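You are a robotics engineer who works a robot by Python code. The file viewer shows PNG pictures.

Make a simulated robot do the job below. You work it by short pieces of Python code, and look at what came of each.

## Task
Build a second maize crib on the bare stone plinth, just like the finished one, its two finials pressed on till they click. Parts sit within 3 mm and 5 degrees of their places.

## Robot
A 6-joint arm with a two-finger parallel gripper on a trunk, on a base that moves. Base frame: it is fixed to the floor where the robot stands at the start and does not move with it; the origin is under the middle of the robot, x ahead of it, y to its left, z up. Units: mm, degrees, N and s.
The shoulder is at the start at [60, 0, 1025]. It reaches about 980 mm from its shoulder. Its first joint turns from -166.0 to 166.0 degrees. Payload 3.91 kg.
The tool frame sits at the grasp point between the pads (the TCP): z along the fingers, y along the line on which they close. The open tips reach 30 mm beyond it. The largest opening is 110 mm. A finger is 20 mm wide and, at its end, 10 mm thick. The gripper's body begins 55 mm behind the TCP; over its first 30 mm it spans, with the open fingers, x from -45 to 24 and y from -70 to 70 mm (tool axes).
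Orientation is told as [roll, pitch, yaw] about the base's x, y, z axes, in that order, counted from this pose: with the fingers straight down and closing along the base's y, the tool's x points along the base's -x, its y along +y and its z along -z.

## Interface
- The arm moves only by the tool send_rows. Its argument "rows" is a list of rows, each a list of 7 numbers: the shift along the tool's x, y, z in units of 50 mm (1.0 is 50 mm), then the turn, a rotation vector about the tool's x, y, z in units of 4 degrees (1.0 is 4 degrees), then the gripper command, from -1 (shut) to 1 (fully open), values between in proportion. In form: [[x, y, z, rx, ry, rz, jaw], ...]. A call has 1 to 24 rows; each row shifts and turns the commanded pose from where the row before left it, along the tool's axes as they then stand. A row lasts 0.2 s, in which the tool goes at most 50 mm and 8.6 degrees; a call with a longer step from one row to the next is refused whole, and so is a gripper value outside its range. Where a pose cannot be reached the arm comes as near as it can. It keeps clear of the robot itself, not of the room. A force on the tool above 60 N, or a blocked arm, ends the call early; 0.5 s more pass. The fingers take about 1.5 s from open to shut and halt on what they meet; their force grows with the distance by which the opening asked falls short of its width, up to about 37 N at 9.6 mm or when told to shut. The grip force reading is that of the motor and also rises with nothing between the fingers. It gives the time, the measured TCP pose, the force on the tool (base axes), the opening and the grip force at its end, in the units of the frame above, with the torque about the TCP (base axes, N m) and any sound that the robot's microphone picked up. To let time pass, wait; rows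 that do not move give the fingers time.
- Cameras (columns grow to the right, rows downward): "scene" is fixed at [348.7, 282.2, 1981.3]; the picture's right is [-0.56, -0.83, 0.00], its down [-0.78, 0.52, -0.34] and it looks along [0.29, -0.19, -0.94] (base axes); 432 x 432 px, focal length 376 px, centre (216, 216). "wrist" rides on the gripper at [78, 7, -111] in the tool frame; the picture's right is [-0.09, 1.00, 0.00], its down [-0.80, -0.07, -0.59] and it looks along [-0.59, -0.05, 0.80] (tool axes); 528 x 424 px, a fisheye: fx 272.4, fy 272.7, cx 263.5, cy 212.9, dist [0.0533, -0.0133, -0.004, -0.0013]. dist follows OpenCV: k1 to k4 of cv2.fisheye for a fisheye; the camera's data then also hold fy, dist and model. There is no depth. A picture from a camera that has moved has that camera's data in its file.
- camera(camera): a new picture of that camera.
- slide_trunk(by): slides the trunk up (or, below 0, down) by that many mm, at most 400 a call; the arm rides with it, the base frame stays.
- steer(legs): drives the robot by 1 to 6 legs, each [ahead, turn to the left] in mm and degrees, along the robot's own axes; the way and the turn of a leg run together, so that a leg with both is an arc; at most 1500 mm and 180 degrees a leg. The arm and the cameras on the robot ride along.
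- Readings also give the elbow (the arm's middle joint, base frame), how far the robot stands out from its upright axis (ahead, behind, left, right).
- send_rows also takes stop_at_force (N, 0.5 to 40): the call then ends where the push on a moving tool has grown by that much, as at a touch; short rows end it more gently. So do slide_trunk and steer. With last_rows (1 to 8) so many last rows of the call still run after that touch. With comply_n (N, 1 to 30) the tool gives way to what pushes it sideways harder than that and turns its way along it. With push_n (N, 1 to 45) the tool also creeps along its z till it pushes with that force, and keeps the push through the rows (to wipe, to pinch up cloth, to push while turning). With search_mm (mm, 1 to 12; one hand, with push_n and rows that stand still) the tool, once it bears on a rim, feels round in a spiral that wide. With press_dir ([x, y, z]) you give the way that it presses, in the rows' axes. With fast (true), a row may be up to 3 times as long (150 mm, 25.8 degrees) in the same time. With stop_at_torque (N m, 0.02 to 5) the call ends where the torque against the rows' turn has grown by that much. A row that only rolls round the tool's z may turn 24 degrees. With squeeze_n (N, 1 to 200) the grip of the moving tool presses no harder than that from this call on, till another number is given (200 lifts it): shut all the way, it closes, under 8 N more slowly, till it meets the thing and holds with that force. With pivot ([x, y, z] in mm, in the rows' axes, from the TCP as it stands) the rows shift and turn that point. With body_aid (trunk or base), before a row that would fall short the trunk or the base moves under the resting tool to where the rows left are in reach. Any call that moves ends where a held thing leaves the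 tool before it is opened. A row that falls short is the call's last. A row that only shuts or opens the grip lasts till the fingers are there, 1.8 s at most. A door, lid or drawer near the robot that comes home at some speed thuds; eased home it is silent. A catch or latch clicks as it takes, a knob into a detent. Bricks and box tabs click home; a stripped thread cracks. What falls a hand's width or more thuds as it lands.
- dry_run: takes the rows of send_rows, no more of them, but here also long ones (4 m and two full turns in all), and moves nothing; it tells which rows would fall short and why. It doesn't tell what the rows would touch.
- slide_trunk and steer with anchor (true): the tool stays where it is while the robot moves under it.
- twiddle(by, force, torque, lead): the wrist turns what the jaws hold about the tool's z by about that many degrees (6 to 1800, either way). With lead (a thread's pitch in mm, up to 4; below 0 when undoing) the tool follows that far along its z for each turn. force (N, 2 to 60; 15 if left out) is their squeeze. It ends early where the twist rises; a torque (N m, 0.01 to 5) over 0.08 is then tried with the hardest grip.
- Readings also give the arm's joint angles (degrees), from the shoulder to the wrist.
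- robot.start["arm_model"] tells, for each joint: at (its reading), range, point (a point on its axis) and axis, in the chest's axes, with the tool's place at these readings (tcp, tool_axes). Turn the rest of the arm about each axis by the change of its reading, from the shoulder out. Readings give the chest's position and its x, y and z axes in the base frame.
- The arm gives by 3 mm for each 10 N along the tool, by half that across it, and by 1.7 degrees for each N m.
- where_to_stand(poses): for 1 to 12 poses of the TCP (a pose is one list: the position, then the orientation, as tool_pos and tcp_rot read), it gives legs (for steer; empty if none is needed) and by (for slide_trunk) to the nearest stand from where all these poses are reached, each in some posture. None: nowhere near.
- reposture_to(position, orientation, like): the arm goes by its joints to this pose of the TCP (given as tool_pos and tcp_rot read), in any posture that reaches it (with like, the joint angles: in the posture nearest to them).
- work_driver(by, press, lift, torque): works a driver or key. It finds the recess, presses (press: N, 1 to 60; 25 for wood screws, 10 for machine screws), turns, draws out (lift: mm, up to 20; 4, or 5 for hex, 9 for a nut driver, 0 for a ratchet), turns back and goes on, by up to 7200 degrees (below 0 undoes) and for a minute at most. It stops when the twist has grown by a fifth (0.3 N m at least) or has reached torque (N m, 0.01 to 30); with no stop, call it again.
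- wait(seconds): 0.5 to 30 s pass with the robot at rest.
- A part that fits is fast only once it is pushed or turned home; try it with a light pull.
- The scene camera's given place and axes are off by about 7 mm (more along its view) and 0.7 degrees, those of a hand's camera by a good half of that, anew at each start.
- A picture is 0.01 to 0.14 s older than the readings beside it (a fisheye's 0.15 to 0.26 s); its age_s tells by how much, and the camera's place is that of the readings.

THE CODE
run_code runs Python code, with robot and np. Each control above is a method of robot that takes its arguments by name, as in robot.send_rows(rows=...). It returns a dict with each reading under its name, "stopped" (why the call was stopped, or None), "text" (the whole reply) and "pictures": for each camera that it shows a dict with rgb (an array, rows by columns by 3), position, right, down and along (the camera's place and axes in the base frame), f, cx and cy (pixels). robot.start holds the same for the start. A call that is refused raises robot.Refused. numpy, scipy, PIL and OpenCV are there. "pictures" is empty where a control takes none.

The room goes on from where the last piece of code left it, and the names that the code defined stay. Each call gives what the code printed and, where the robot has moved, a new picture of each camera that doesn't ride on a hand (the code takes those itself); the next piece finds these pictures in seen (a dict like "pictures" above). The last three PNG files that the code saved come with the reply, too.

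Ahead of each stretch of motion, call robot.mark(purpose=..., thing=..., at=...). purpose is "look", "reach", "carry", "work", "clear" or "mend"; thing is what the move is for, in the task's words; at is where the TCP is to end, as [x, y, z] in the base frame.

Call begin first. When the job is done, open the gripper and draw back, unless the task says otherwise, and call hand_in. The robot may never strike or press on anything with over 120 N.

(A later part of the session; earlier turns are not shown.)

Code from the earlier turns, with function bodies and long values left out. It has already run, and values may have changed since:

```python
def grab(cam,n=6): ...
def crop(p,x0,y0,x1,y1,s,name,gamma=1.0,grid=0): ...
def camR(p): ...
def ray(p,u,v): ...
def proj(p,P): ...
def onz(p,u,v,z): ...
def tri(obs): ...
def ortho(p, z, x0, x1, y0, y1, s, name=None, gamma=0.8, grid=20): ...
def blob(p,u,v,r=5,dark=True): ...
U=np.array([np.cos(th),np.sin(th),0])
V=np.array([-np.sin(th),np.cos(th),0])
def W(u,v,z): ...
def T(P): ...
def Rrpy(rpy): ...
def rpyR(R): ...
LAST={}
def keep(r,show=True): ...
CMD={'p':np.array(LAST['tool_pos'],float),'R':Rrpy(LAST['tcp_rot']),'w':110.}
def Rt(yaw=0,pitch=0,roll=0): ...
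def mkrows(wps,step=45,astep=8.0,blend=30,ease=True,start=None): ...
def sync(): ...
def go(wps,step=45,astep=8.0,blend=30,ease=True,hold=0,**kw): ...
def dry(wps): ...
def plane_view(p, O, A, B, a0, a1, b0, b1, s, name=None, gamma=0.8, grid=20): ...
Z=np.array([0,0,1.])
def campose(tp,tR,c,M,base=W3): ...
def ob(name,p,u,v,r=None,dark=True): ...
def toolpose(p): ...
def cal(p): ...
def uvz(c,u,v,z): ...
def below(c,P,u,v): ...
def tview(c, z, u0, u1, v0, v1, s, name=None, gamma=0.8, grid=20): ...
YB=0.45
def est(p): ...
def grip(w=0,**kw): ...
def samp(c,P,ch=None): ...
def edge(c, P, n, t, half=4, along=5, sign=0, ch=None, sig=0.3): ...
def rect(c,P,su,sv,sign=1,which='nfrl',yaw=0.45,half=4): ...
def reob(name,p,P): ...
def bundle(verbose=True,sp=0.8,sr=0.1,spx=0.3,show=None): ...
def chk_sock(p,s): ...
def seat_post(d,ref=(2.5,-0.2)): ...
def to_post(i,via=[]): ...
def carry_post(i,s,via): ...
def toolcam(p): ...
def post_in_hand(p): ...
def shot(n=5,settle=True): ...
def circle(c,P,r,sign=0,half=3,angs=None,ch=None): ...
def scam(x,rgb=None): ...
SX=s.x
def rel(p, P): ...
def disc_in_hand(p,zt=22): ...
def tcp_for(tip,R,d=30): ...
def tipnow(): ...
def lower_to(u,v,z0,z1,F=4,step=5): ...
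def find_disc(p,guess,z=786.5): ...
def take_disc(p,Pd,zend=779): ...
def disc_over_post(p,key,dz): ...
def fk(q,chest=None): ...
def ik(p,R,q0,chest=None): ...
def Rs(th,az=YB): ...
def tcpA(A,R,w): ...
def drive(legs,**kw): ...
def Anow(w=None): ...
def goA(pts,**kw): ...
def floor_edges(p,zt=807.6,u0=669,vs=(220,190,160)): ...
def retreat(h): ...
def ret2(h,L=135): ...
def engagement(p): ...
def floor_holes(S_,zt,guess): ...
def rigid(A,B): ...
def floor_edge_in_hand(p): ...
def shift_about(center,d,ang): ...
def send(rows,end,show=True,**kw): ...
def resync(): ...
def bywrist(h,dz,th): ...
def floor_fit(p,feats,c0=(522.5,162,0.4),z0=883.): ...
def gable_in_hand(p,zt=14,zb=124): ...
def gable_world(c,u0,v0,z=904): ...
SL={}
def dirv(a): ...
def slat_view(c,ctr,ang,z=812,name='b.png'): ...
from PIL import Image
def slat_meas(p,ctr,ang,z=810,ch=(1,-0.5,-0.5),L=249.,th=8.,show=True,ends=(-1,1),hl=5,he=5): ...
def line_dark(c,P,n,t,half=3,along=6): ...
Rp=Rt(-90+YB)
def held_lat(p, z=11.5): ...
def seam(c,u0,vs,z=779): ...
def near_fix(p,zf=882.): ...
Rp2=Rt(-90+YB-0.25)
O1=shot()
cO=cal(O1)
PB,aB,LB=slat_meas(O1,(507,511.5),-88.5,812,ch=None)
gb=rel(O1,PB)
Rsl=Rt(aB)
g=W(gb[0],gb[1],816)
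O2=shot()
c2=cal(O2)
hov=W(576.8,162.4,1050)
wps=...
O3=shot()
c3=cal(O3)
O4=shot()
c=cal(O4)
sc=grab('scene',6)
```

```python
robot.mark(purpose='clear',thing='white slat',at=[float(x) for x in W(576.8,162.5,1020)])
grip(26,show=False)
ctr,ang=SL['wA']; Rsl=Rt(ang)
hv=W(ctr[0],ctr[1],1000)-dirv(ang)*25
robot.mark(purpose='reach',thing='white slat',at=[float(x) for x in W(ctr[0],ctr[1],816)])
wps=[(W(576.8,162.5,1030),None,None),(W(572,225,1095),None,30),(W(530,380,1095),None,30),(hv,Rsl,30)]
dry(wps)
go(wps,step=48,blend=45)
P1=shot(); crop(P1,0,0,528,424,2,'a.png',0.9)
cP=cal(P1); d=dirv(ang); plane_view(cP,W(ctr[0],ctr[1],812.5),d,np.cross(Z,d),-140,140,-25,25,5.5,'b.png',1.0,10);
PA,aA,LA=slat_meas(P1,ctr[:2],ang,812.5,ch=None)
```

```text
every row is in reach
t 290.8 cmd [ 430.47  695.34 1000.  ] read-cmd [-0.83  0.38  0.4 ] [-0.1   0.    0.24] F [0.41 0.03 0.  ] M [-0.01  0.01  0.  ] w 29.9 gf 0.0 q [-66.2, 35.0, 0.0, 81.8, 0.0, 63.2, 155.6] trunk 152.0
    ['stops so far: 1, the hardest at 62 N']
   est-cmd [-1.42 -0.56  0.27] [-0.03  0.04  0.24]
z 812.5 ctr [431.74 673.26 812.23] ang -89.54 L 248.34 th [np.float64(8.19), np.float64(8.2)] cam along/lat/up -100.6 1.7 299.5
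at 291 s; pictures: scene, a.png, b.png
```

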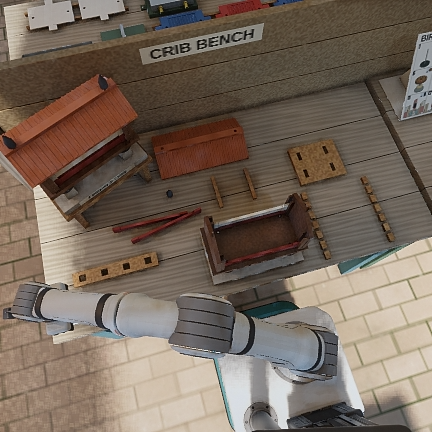

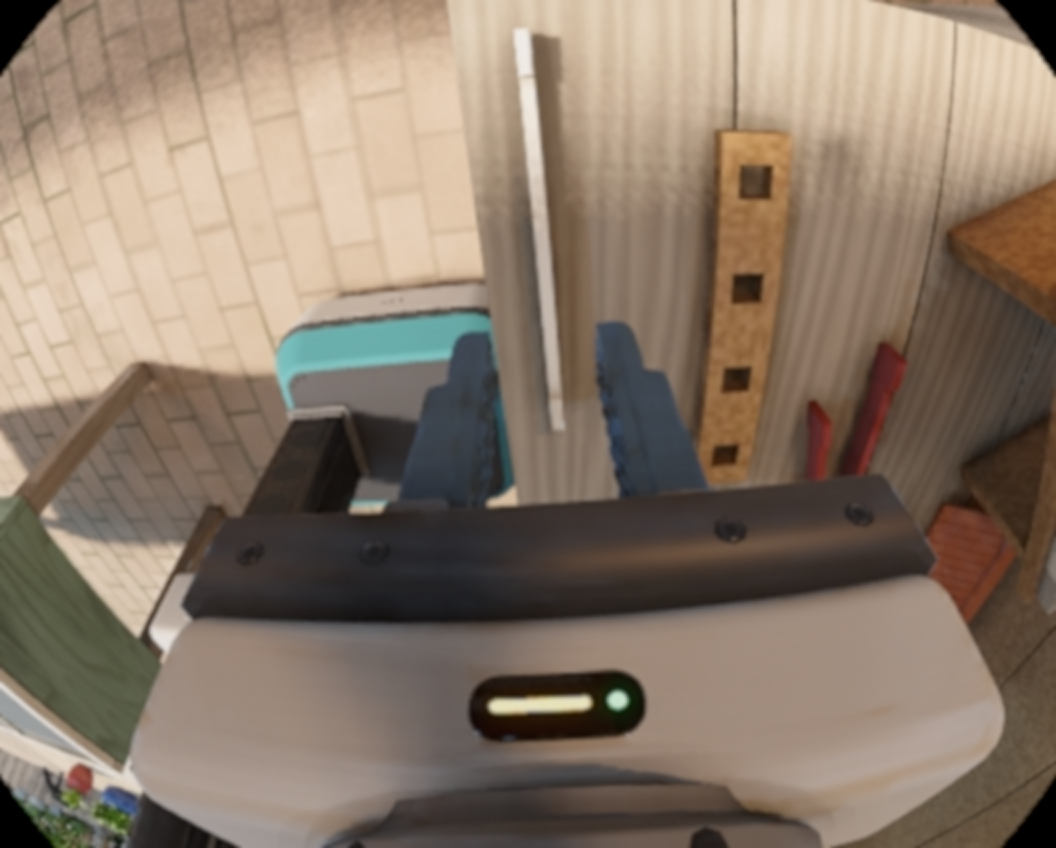

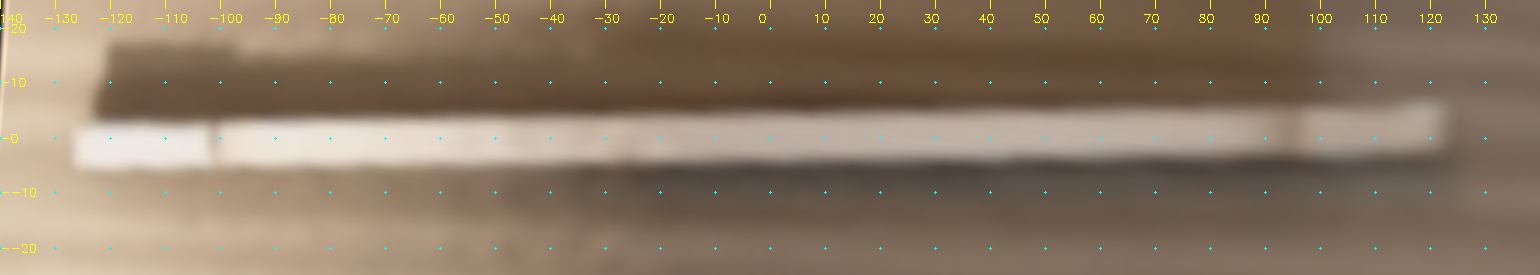

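```python
ga=rel(P1,PA); Rsl=Rt(aA-0.2); g=W(ga[0],ga[1],816)
go([(g+Z*50,Rsl,28),(g,None,None)],step=40,blend=20)
P2=shot(); crop(P2,0,0,528,424,2,'a.png',0.9)
c2=cal(P2)
for z in (792,794,796):
    print(z,[ (T(rect(c,W(560.5,706.5,z),20,20)[0]),T(rect(c,W(561,636.5,z),20,20)[0])) for c in (cP,c2)])
print(T(c2['tp']),T(PA),held_lat(P2,9))
```

```text
t 292.9 cmd [431.74 673.26 816.  ] read-cmd [ 0.05  1.29 -1.9 ] [-0.    0.1   0.14] F [ 0.03 -0.41  0.6 ] M [-0.03 -0.02  0.  ] w 28.1 gf 0.0 q [-65.0, 47.2, 0.0, 92.3, 0.1, 40.5, 154.0] trunk 152.0
    ['stops so far: 1, the hardest at 62 N']
   est-cmd [-0.99  0.03 -1.16] [0.02 0.05 0.19]
792 [(array([561.01, 706.47, 792.  ]), array([561.47, 636.35, 792.  ])), (array([562.27, 706.  , 792.  ]), array([562.75, 635.47, 792.  ]))]
794 [(array([560.2 , 706.89, 794.  ]), array([560.65, 637.2 , 794.  ])), (array([560.34, 706.68, 794.  ]), array([560.81, 637.2 , 794.  ]))]
796 [(array([559.39, 707.31, 796.  ]), array([559.84, 638.06, 796.  ])), (array([558.41, 707.36, 796.  ]), array([558.87, 638.93, 796.  ]))]
[430.75 673.28 814.84] [430.32 672.69 812.5 ] [(np.float64(-0.17), np.float64(8.18)), (np.float64(-0.24), np.float64(7.96)), (np.float64(-0.23), np.float64(8.0))]
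at 293 s; pictures: scene, a.png
```

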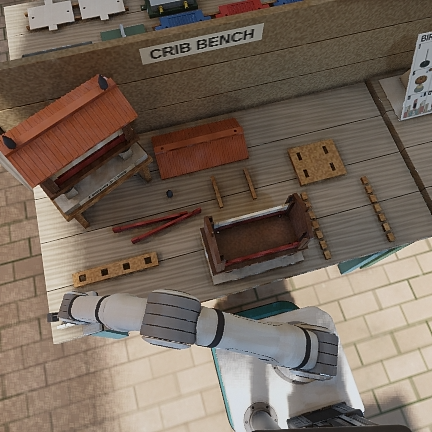

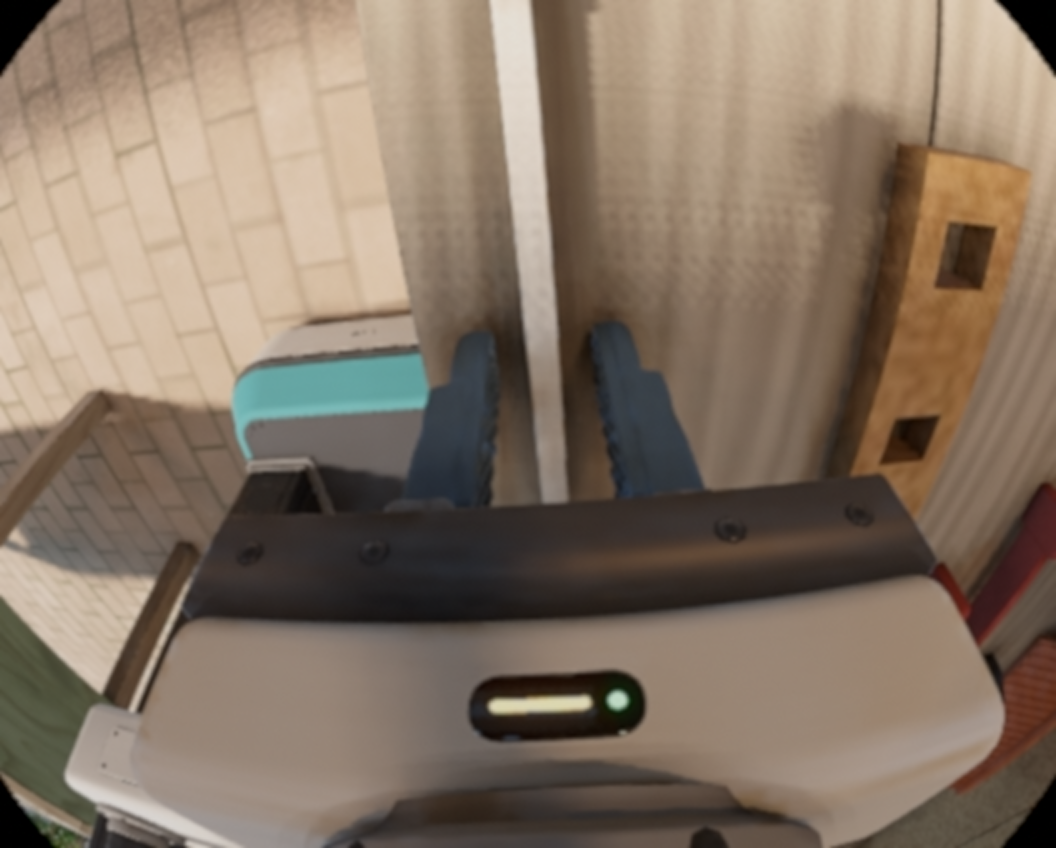

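```python
grip(0)
robot.mark(purpose='carry',thing='white slat',at=[float(x) for x in W(465.6,162.6,955)])
hov=W(465.6,162.6,1050)
wps=[(CMD['p']+Z*120,None,None),(W(448,520,1085),None,None),(W(465.6,185,1088),Rp2,None),(W(465.6,162.6,1072),Rp2,None),(hov,Rp2,None)]
dry(wps)
go(wps,step=45,blend=35)
P3=shot(); print(P3['F'])
crop(P3,0,0,528,424,2,'a.png',0.7)
c3=cal(P3)
print(held_lat(P3,9)); near_fix(P3)
tview(c3,882,440,490,235,280,16,'b.png',0.55,5);
```

```text
t 294.1 cmd [431.74 673.26 816.  ] read-cmd [-0.04  1.57 -2.  ] [-0.    0.1   0.24] F [-0.13 -0.88  0.4 ] M [0.02 0.02 0.01] w 6.9 gf 37.2 q [-65.1, 47.2, 0.0, 92.3, 0.1, 40.5, 154.0] trunk 152.0
    ['mean force: [0.04, -0.19, -0.39]', 'stops so far: 1, the hardest at 62 N']
every row is in reach
t 298.2 cmd [ 465.6  162.6 1050. ] read-cmd [ 1.89 -0.19 -2.5 ] [-0.   0.1  0.3] F [ 0.5  -0.57 -0.3 ] M [ 0.01  0.01 -0.03] w 6.9 gf 36.7 q [-4.6, -10.7, 0.0, 135.3, 0.0, 55.4, 93.6] trunk 152.0
    ['stops so far: 1, the hardest at 62 N']
   est-cmd [ 1.24 -0.75 -1.9 ] [0.01 0.1  0.29]
[0.18, 0.08, -0.7]
[(np.float64(0.05), np.float64(8.31)), (np.float64(-0.03), np.float64(8.22)), (np.float64(0.05), np.float64(8.25))]
hNL [472.47 261.18 882.  ] 6.14 near edge [np.float64(447.34), np.float64(447.12), np.float64(446.8), np.float64(446.45)] tp [ 466.84  161.85 1048.1 ]
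at 299 s; pictures: scene, a.png, b.png
```

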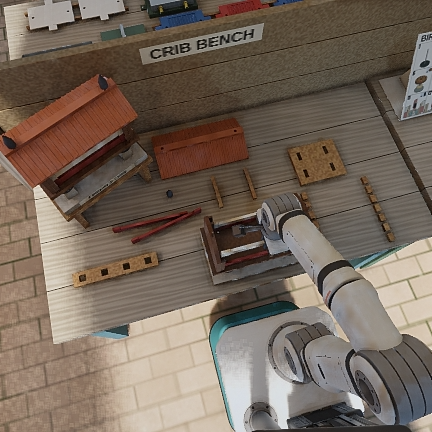

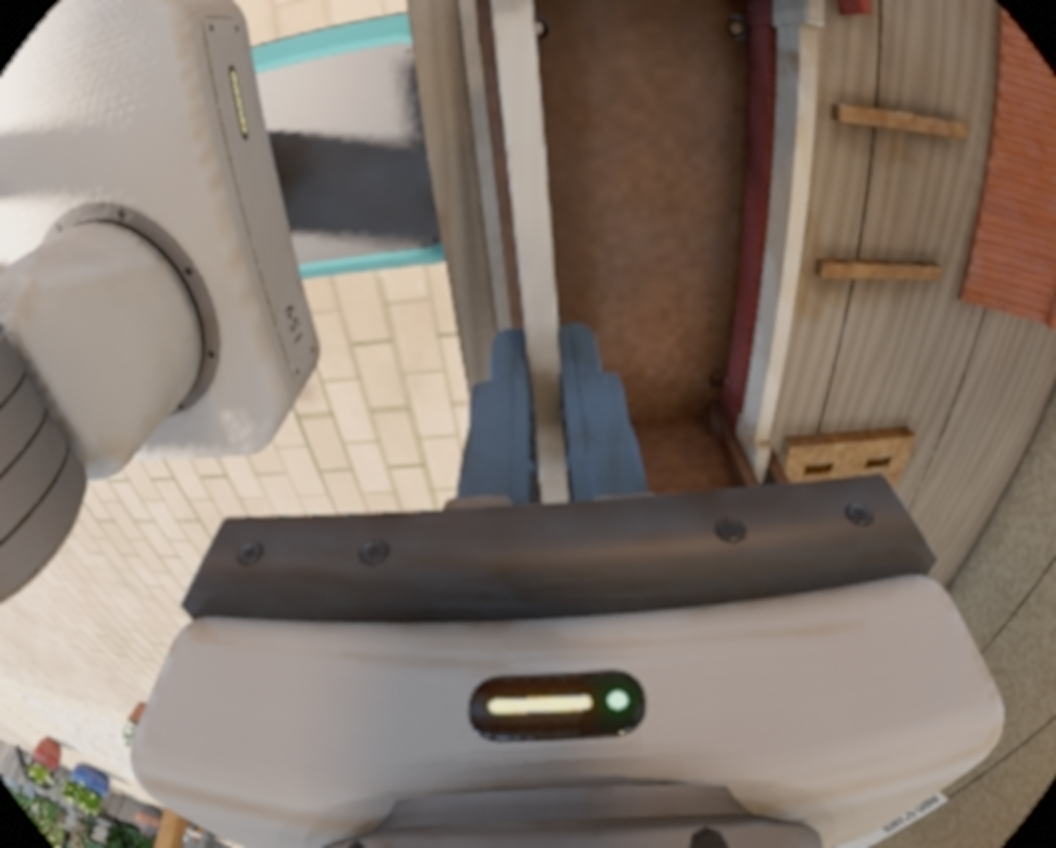

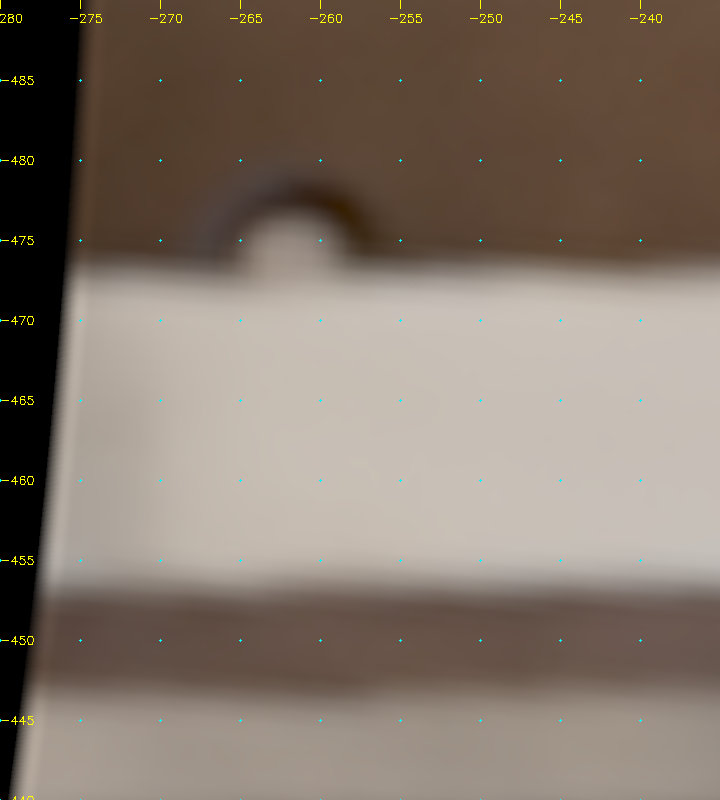

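```python
r=go([(W(465.2,162.8,1045),Rp2,None),(W(465.5,162.8,947),None,None)],step=5,blend=0,ease=False,stop_at_force=4.5)
P4=shot(); print(P4['F'],T(LAST['moment']))
crop(P4,0,0,528,424,2,'a.png',0.7)
near_fix(P4)
sc=grab('scene',6)
crop(sc,90,185,320,295,5,'s.png',0.6,10)
```

```text
t 303.5 cmd [465.48 162.8  954.5 ] read-cmd [-0.24 -1.22 -0.  ] [-0.   0.1  0.2] F [ 0.76 -0.07  0.8 ] M [ 0.09 -0.    0.07] w 6.9 gf 37.0 q [-4.5, -0.1, 0.0, 143.5, 0.0, 36.7, 93.5] trunk 152.0
    ['stops so far: 1, the hardest at 62 N', "stopped in row 21: the force on the tool changed by as much as was asked; the commanded pose now lies on the row's line, as far along as the tool got"]
   est-cmd [-0.65 -1.98 -0.06] [0.01 0.09 0.3 ]
[-0.14, 0.61, 0.69] [-0.07 -0.   -0.01]
hNL [473.96 258.94 882.  ] 3.81 near edge [np.float64(444.03), np.float64(446.52), np.float64(446.16), np.float64(445.89)] tp [464.83 160.82 954.45]
at 304 s; pictures: scene, a.png, s.png
```

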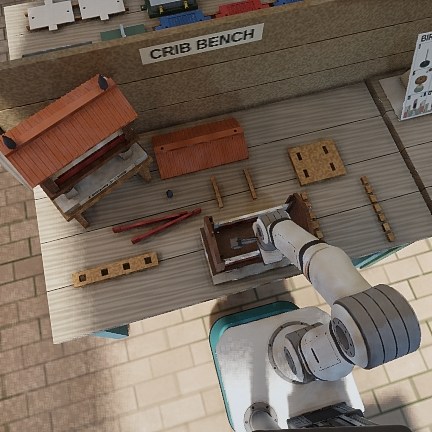

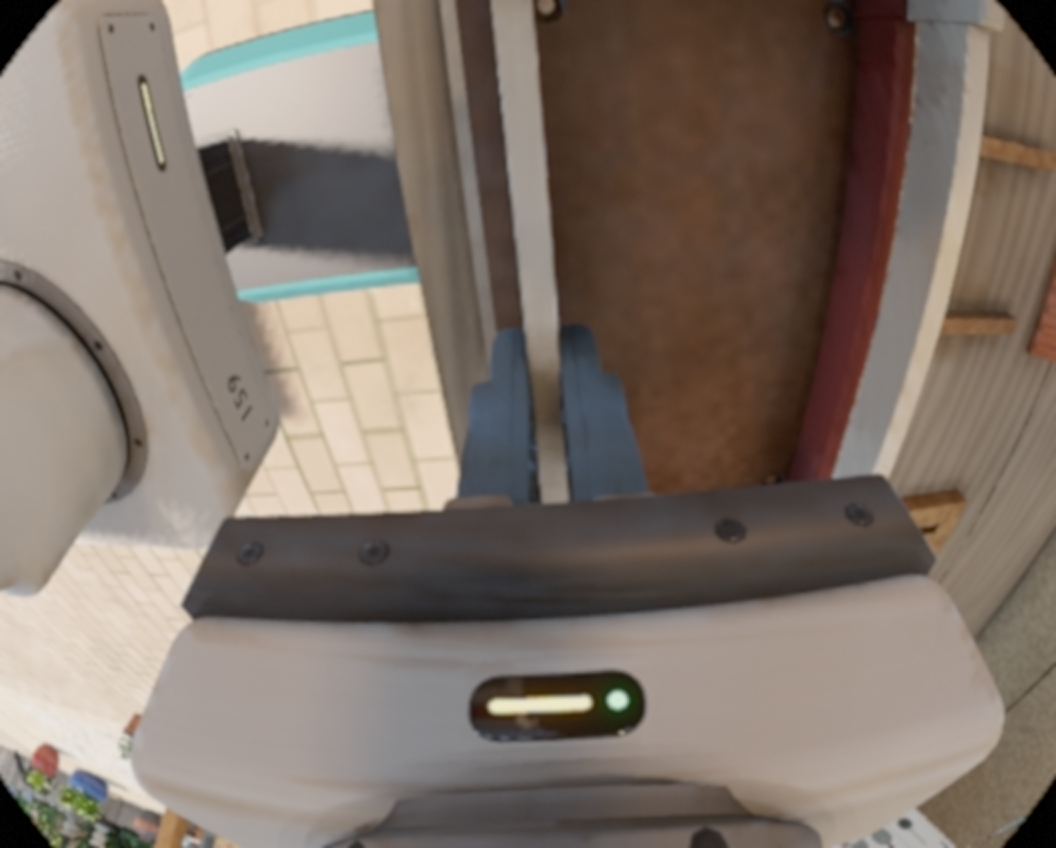

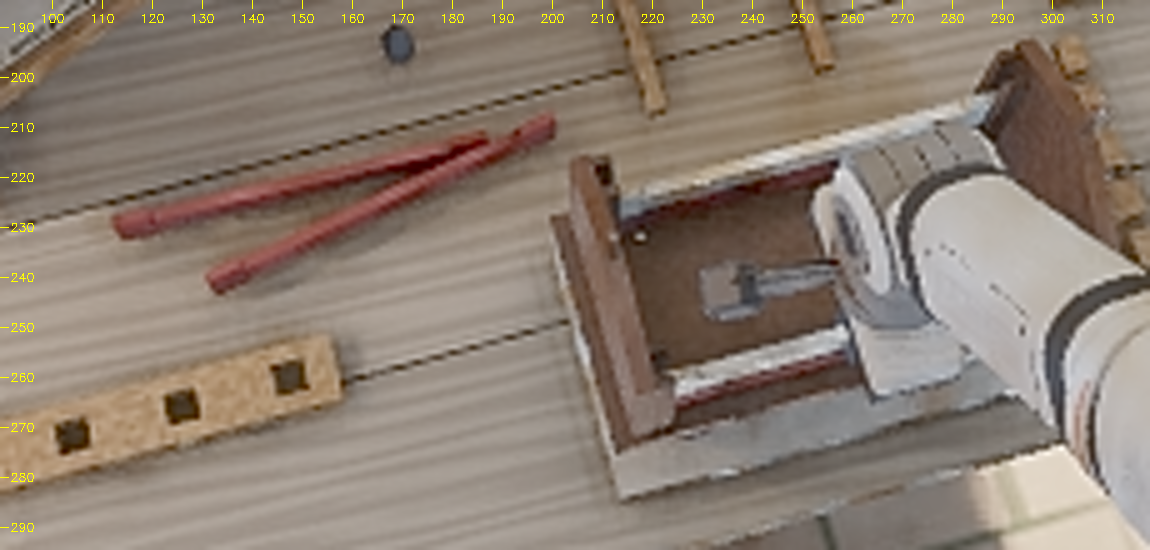

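```python
cs=scam(SX,sc['rgb'])
crop(sc,0,60,260,260,5,'s.png',0.8,10)
for z in (1120,1140,1160): print(z,uvz(cs,34.5,188,z),uvz(cs,137.5,116,z))
print(uvz(cs,68,221,915),uvz(cs,152.5,158,915))
for px in ((113,229.5),(186,212),(131.5,241),(200.5,208.5)): print(uvz(cs,*px,813))
ims=[tview(cal(p),779,640,1040,250,720,2.2,None,0.7,20) for p in (O1,)]
Image.fromarray(ims[0]).save('a.png')
```

```text
1120 [ 728.43  696.32 1120.  ] [ 870.1   407.65 1120.  ]
1140 [ 717.23  688.85 1140.  ] [ 855.63  406.85 1140.  ]
1160 [ 706.03  681.37 1160.  ] [ 841.16  406.05 1160.  ]
[709.2  688.52 915.  ] [851.79 400.63 915.  ]
[686.52 581.99 813.  ]
[683.99 338.3  813.  ]
[632.68 531.48 813.  ]
[683.56 288.73 813.  ]
at 304 s; pictures: s.png, a.png
```

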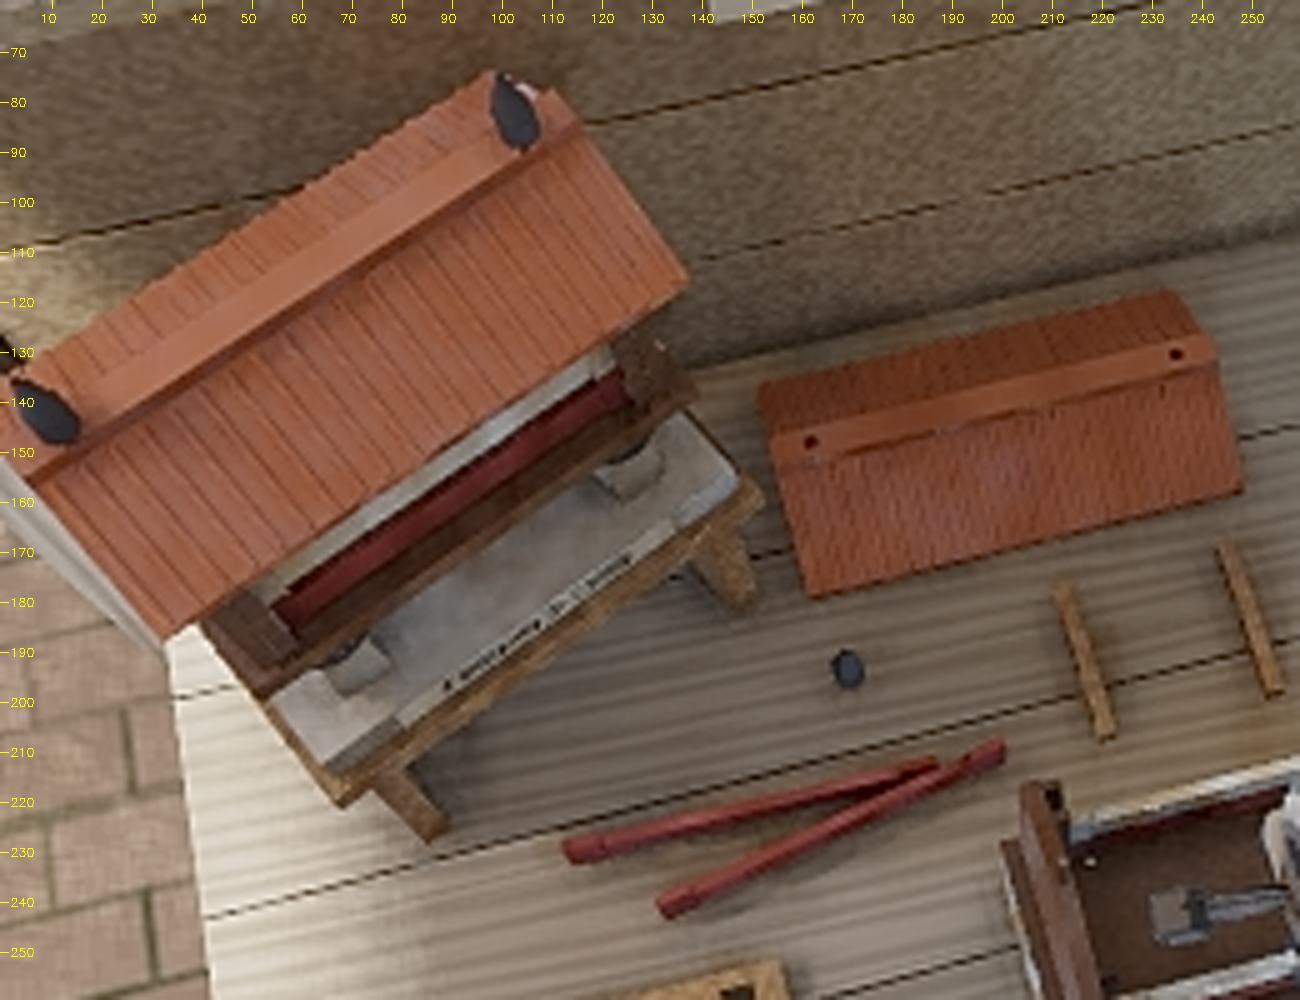

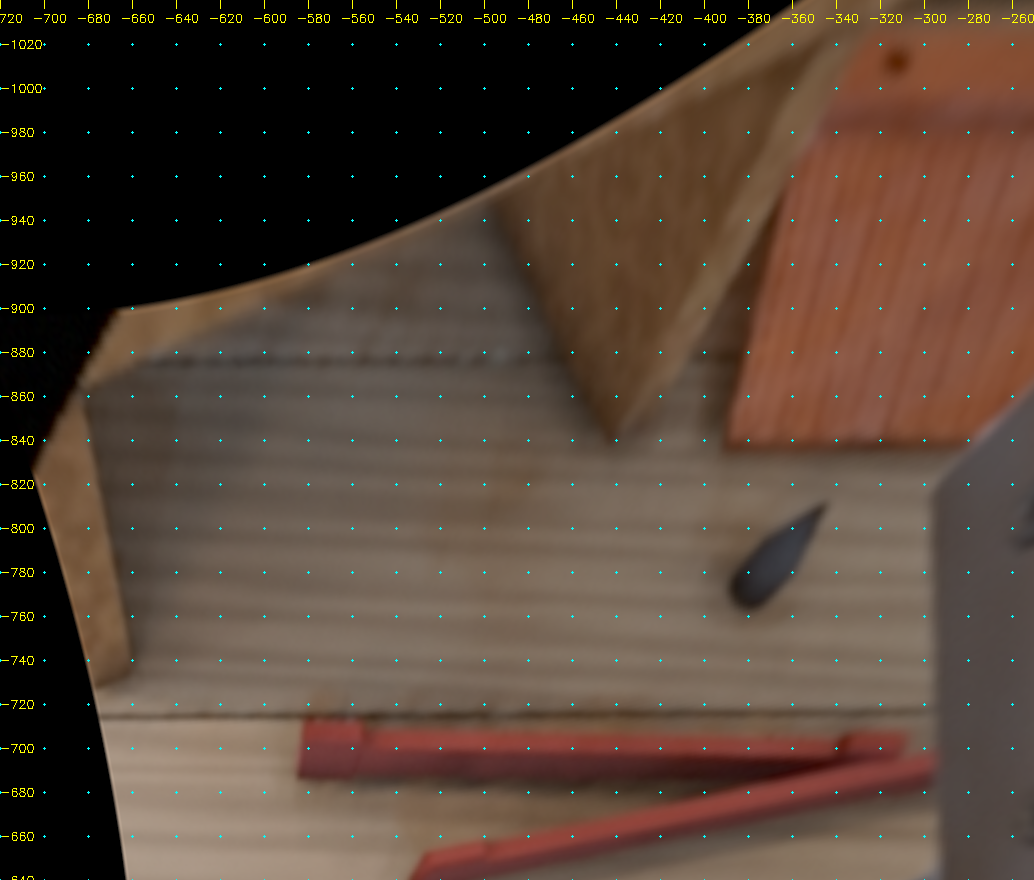

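```python
robot.mark(purpose='clear',thing='white slat',at=[float(x) for x in W(465.5,162.8,1020)])
grip(26,show=False)
ctr,ang=(686,461),-91.0; Rsl=Rt(ang)
hv=W(ctr[0],ctr[1],1000)-dirv(ang)*18
robot.mark(purpose='reach',thing='red slat',at=[float(x) for x in W(ctr[0],ctr[1],816)])
wps=[(W(465.5,162.8,1030),None,None),(W(505,210,1098),None,24),(W(600,350,1095),None,24),(hv,Rsl,23)]
dry(wps)
go(wps,step=45,blend=40)
Q1=shot(); crop(Q1,0,0,528,424,2,'a.png',0.8)
cQ=cal(Q1); d=dirv(ang); plane_view(cQ,W(ctr[0],ctr[1],813),d,np.cross(Z,d),-140,180,-70,25,4.5,'b.png',0.7,10);
```

```text
every row is in reach
t 308.2 cmd [ 686.31  479.   1000.  ] read-cmd [-1.25 -0.48  0.7 ] [-0.2  0.   0. ] F [-0.48 -0.47  0.1 ] M [ 0.01  0.01 -0.02] w 22.5 gf 0.1 q [-34.2, 35.2, 0.0, 81.6, -0.2, 63.3, 124.8] trunk 152.0
    ['stops so far: 1, the hardest at 62 N']
   est-cmd [-1.13 -1.29  0.35] [-0.21  0.02 -0.02]
at 309 s; pictures: scene, a.png, b.png
```

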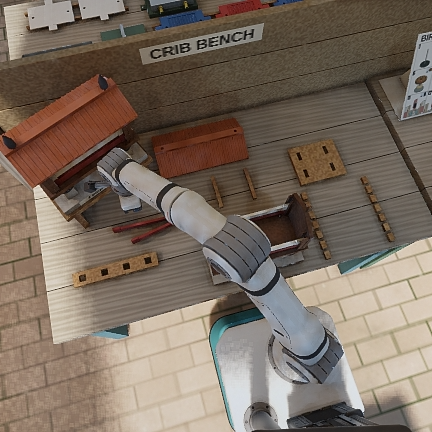

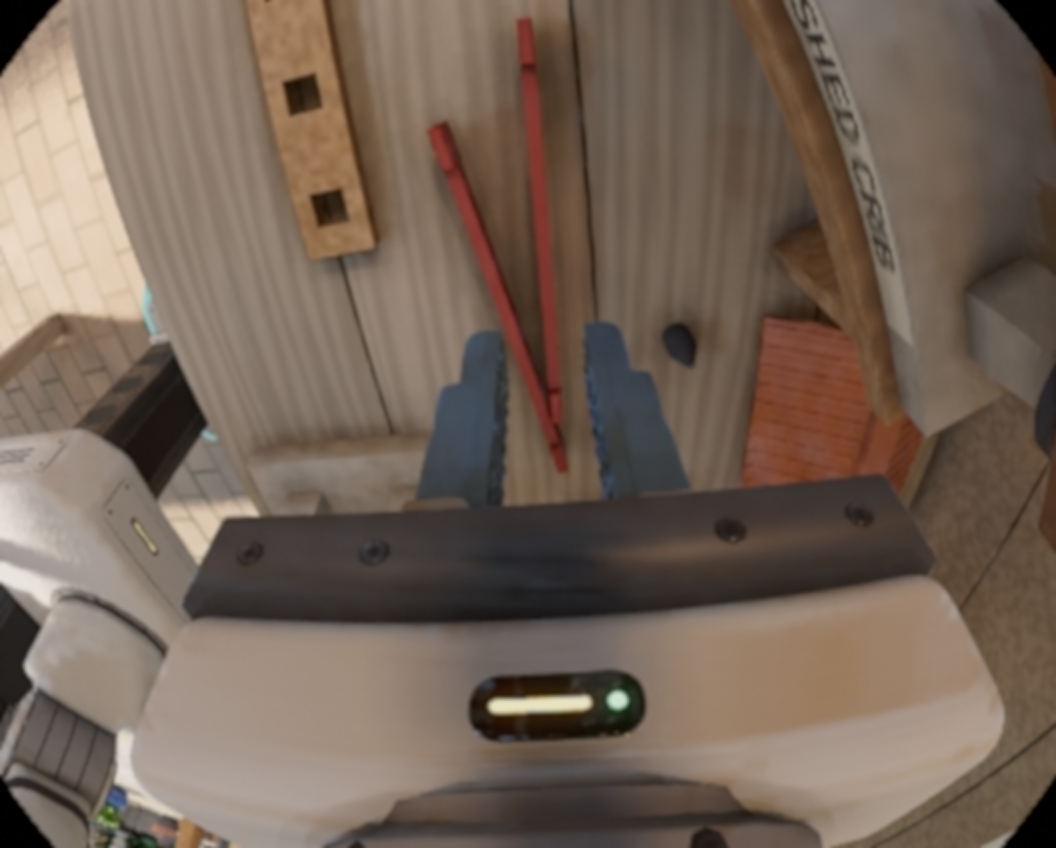

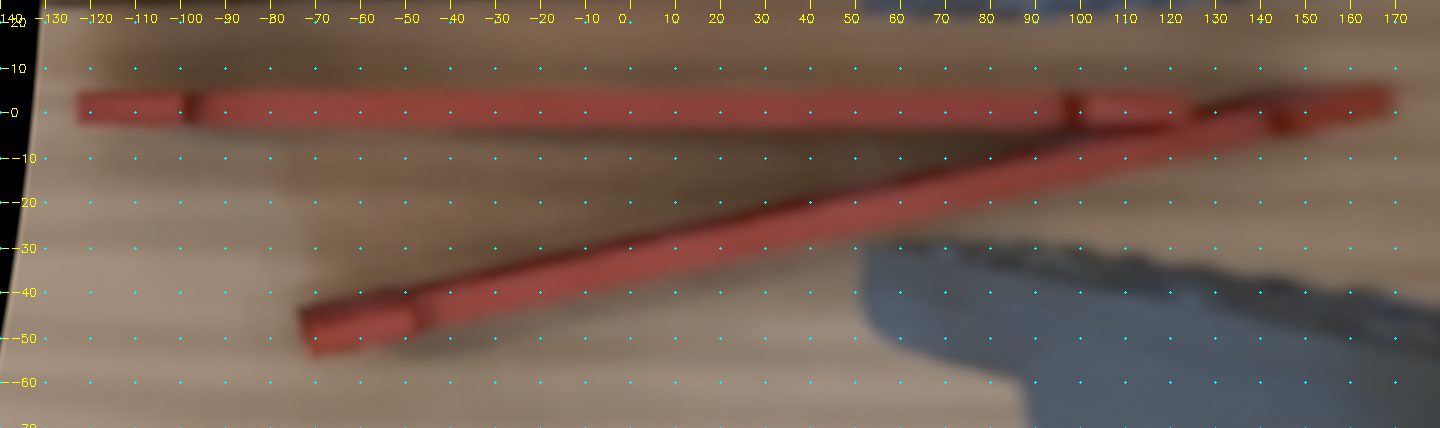

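```python
d=dirv(-91.0);n=np.cross(Z,d);O=W(686,461,812.7);ch=(1,-.5,-.5)
e0=-123-edge(cQ,O-d*123+n*0.9,-d,n,3,2,-1,ch); e1=125+edge(cQ,O+d*125+n*2,d,n,3,1,-1,ch)
la=[(edge(cQ,O+d*s+n*4.7,n,d,2.5,6,-1,ch)+4.7,-3.2-edge(cQ,O+d*s-n*3.2,-n,d,2.5,6,-1,ch)) for s in (-110,-50,0,60)]
print(e0,e1,e1-e0,np.round(la,2))
k=np.polyfit([-110,-50,0,60],np.mean(la,1),1)
PRA=O+d*(e0+e1)/2+n*k[1]; aRA=-91+np.degrees(k[0]); gr=rel(Q1,PRA); print(gr,aRA)
cB=T(O+d*49-n*23.5); PRB,aRB,LRB=slat_meas(Q1,cB[:2],-79,812.7)
Rsl=Rt(aRA); g=W(gr[0],gr[1],816)
go([(g+Z*70,Rsl,22),(g,None,None)],step=35,blend=15)
Q2=shot(); crop(Q2,0,0,528,424,2,'a.png',0.8)
c2=cal(Q2)
for z in (792,794,796):
    print(z,[ (T(rect(c,W(561.5,567,z),20,20)[0]),T(rect(c,W(562,497,z),20,20)[0])) for c in (cQ,c2)])
print(T(c2['tp']),T(PRA),held_lat(Q2,9),Q2['F'])
```

```text
-123.37288966504099 124.84351150216196 248.21640116720295 [[ 4.57 -2.76]
 [ 4.85 -2.93]
 [ 4.9  -3.04]
 [ 4.77 -3.14]]
[688.01 461.54 812.35] -91.02945862030593
z 812.7 ctr [662.28 413.88 812.35] ang -78.32 L 247.49 th [np.float64(7.34), np.float64(7.37)] cam along/lat/up -135.4 56.1 299.1
t 310.5 cmd [688.01 461.54 816.  ] read-cmd [ 0.41  1.14 -1.6 ] [-0.2   0.1   0.03] F [0.04 0.85 0.7 ] M [-0.02 -0.01 -0.02] w 22.5 gf 0.1 q [-32.7, 48.6, 0.0, 89.2, -0.2, 42.4, 123.4] trunk 152.0
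    ['stops so far: 1, the hardest at 62 N']
   est-cmd [-0.3  -0.28  0.47] [-0.18  0.01  0.03]
792 [(array([560.87, 566.03, 792.  ]), array([561.47, 495.65, 792.  ])), (array([559.94, 566.68, 792.  ]), array([560.68, 495.47, 792.  ]))]
794 [(array([561.67, 565.97, 794.  ]), array([562.26, 496.03, 794.  ])), (array([561.87, 566.29, 794.  ]), array([562.6 , 496.13, 794.  ]))]
796 [(array([562.46, 565.91, 796.  ]), array([563.06, 496.42, 796.  ])), (array([563.8 , 565.89, 796.  ]), array([564.52, 496.78, 796.  ]))]
[687.71 461.26 816.47] [686.88 460.25 812.7 ] [(np.float64(-0.09), np.float64(7.64)), (np.float64(-0.15), np.float64(7.35)), (np.float64(-0.14), np.float64(7.45))] [-0.15, 0.16, -0.03]
at 311 s; pictures: scene, a.png
```

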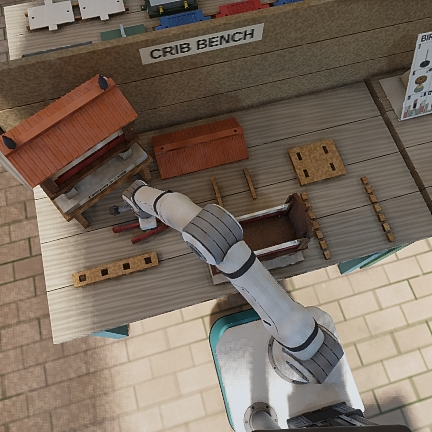

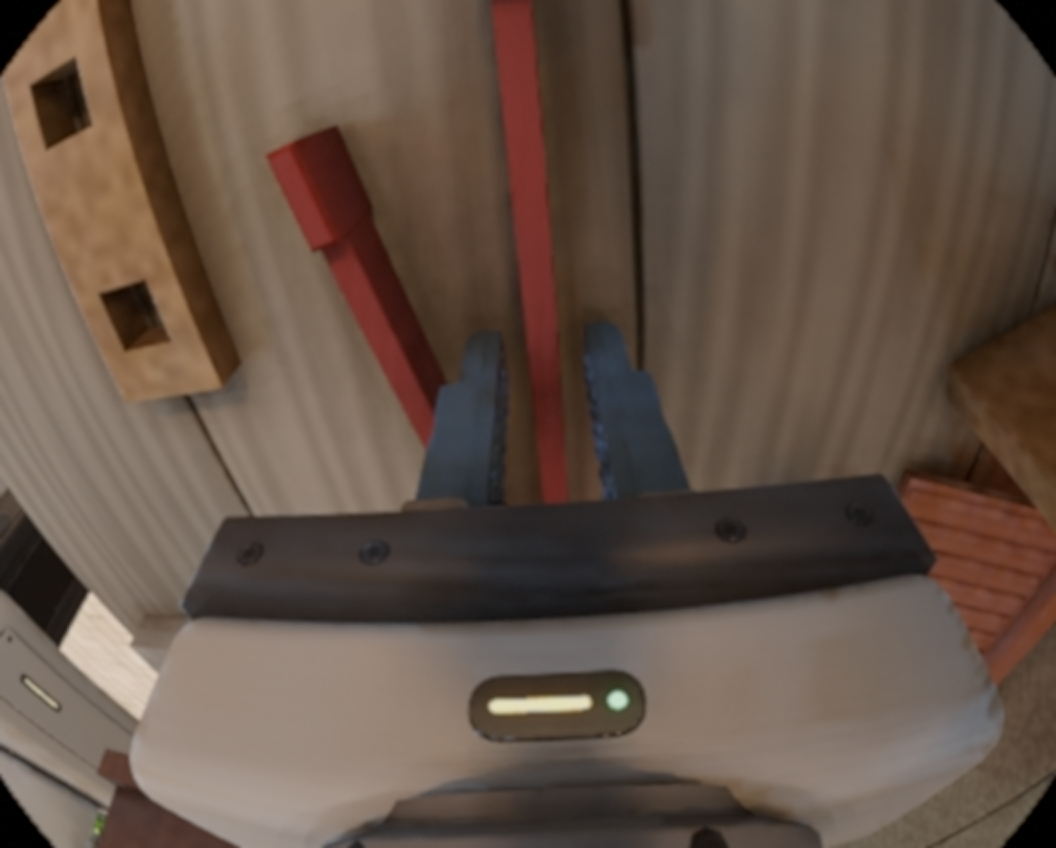

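```python
grip(0)
robot.mark(purpose='carry',thing='red slat',at=[float(x) for x in W(576.7,163.1,989)])
hov=W(576.5,163.1,1050); Rp3=Rt(-90+YB-0.2)
wps=[(CMD['p']+Z*6+U*3,None,None),(CMD['p']+Z*110+U*2,None,None),(W(650,400,1075),None,None),(W(580,185,1085),Rp3,None),(W(576.5,163.1,1070),Rp3,None),(hov,Rp3,None)]
dry(wps)
go(wps[:1],step=6,ease=False,show=False)
go(wps[1:],step=45,blend=35)
Q3=shot(); print(Q3['F'])
crop(Q3,0,0,528,424,2,'a.png',0.7)
c3=cal(Q3)
print(held_lat(Q3,9),T(c3['tp']))
print('far edge',[round(597.5+edge(c3,W(597.5,v,882),U,V,3,10,0),2) for v in (130,160,190,220,250)])
tview(c3,988,435,500,265,310,14,'b.png',0.55,5);
```

```text
t 311.8 cmd [688.01 461.54 816.  ] read-cmd [-0.29  0.7   0.5 ] [ 0.1  -0.    0.03] F [-0.06  0.19  0.8 ] M [-0.06  0.03 -0.02] w 6.8 gf 36.6 q [-32.6, 48.5, 0.0, 89.4, 0.1, 42.0, 123.1] trunk 152.0
    ['mean force: [-0.04, -0.03, 0.22]', 'stops so far: 1, the hardest at 62 N']
every row is in reach
t 315.8 cmd [ 576.5  163.1 1050. ] read-cmd [-0.16 -0.44 -1.7 ] [-0.1  -0.1   0.25] F [ 0.16  0.79 -0.6 ] M [ 0.   -0.01  0.03] w 6.8 gf 36.7 q [-3.6, 4.5, 0.0, 119.4, -0.1, 56.0, 92.6] trunk 152.0
    ['stops so far: 1, the hardest at 62 N']
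   est-cmd [-0.23 -0.46 -1.13] [-0.04 -0.14  0.25]
[-0.28, 0.02, -0.77]
[(np.float64(0.21), np.float64(7.72)), (np.float64(-0.13), np.float64(7.55)), (np.float64(-0.01), np.float64(7.87))] [ 576.27  162.64 1048.87]
far edge [np.float64(597.37), np.float64(597.09), np.float64(596.99), np.float64(596.8), np.float64(596.96)]
at 316 s; pictures: scene, a.png, b.png
```

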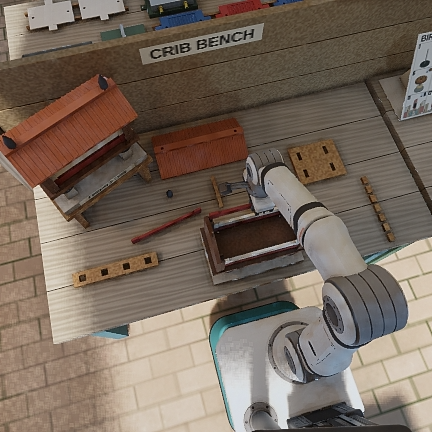

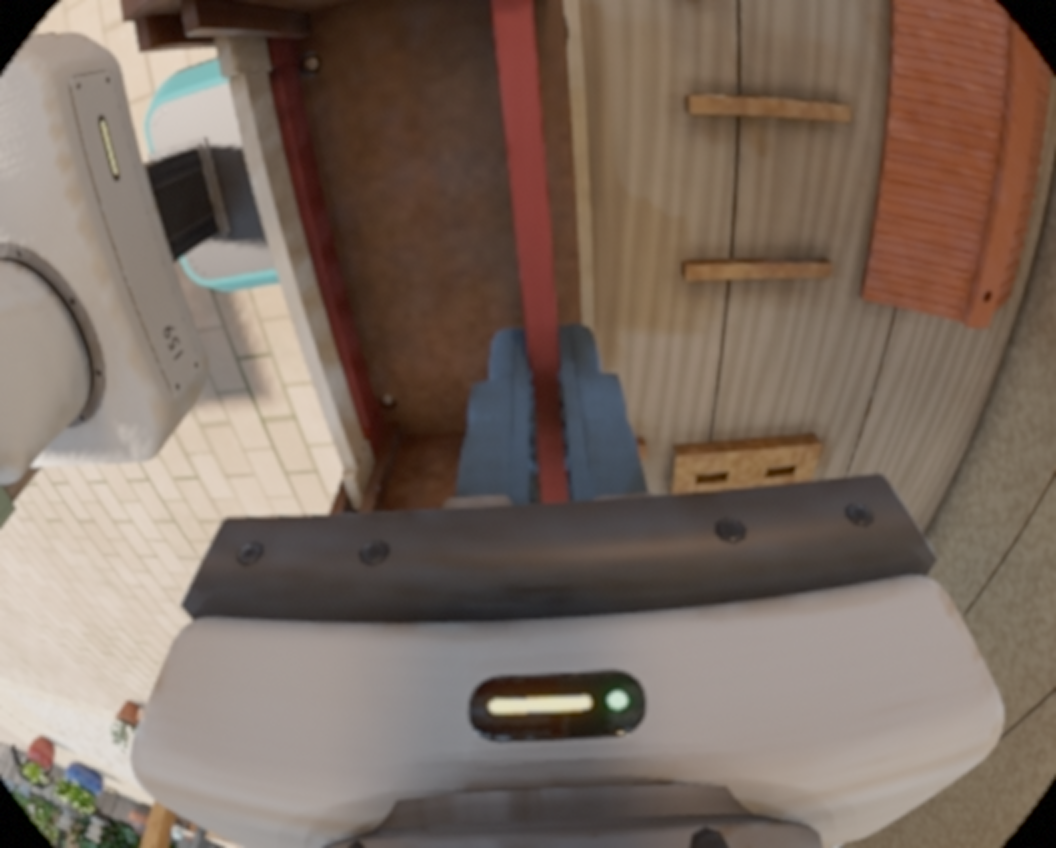

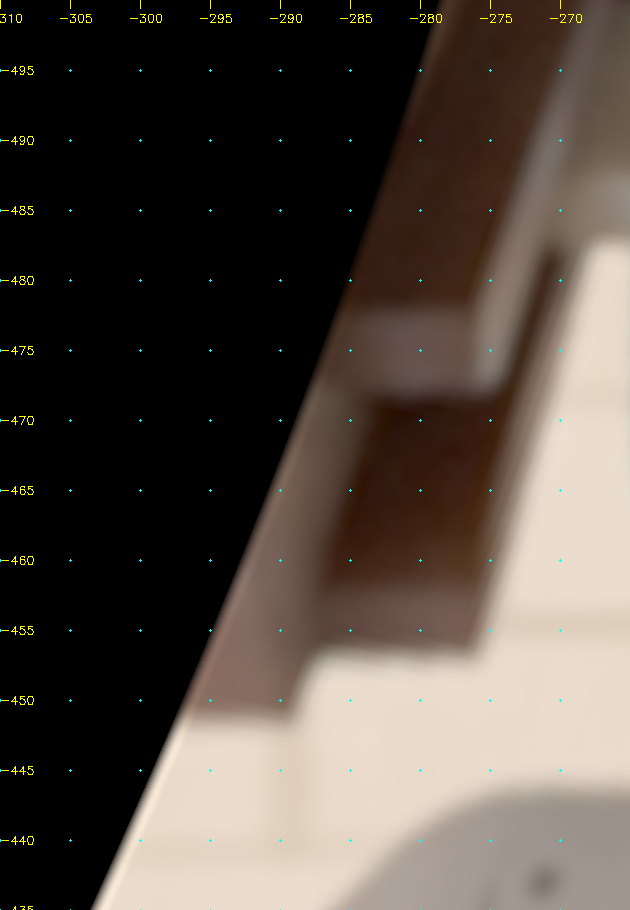

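```python
r=go([(W(578.0,163.2,1045),None,None),(W(577.7,163.2,981),None,None)],step=5,blend=0,ease=False,stop_at_force=4.5)
Q4=shot(); print(Q4['F'],T(LAST['moment']))
crop(Q4,0,0,528,424,2,'a.png',0.7)
c=cal(Q4);print(held_lat(Q4,9),T(c['tp']),'far edge',[round(597.5+edge(c,W(597.5,v,882),U,V,3,10,0),2) for v in (190,220,250)])
sc=grab('scene',6)
crop(sc,120,185,320,295,6,'s.png',0.6,10)
```

```text
t 319.7 cmd [577.73 163.2  987.9 ] read-cmd [ 0.  -0.3 -0. ] [ 0.   -0.2   0.25] F [ 0.46 -1.43  0.6 ] M [ 0.05 -0.05 -0.01] w 6.8 gf 37.0 q [-3.4, 9.7, 0.0, 123.8, 0.0, 46.4, 92.4] trunk 152.0
    ['stops so far: 1, the hardest at 62 N', "stopped in row 14: the force on the tool changed by as much as was asked; the commanded pose now lies on the row's line, as far along as the tool got"]
   est-cmd [ 0.27 -0.75  0.62] [-0.04 -0.2   0.22]
[-0.41, 0.01, 0.44] [0.03 0.01 0.02]
[(np.float64(0.08), np.float64(7.48)), (np.float64(-0.04), np.float64(7.61)), (np.float64(-0.07), np.float64(8.04))] [578.   162.45 988.52] far edge [np.float64(596.74), np.float64(596.56), np.float64(596.77)]
at 320 s; pictures: scene, a.png, s.png
```

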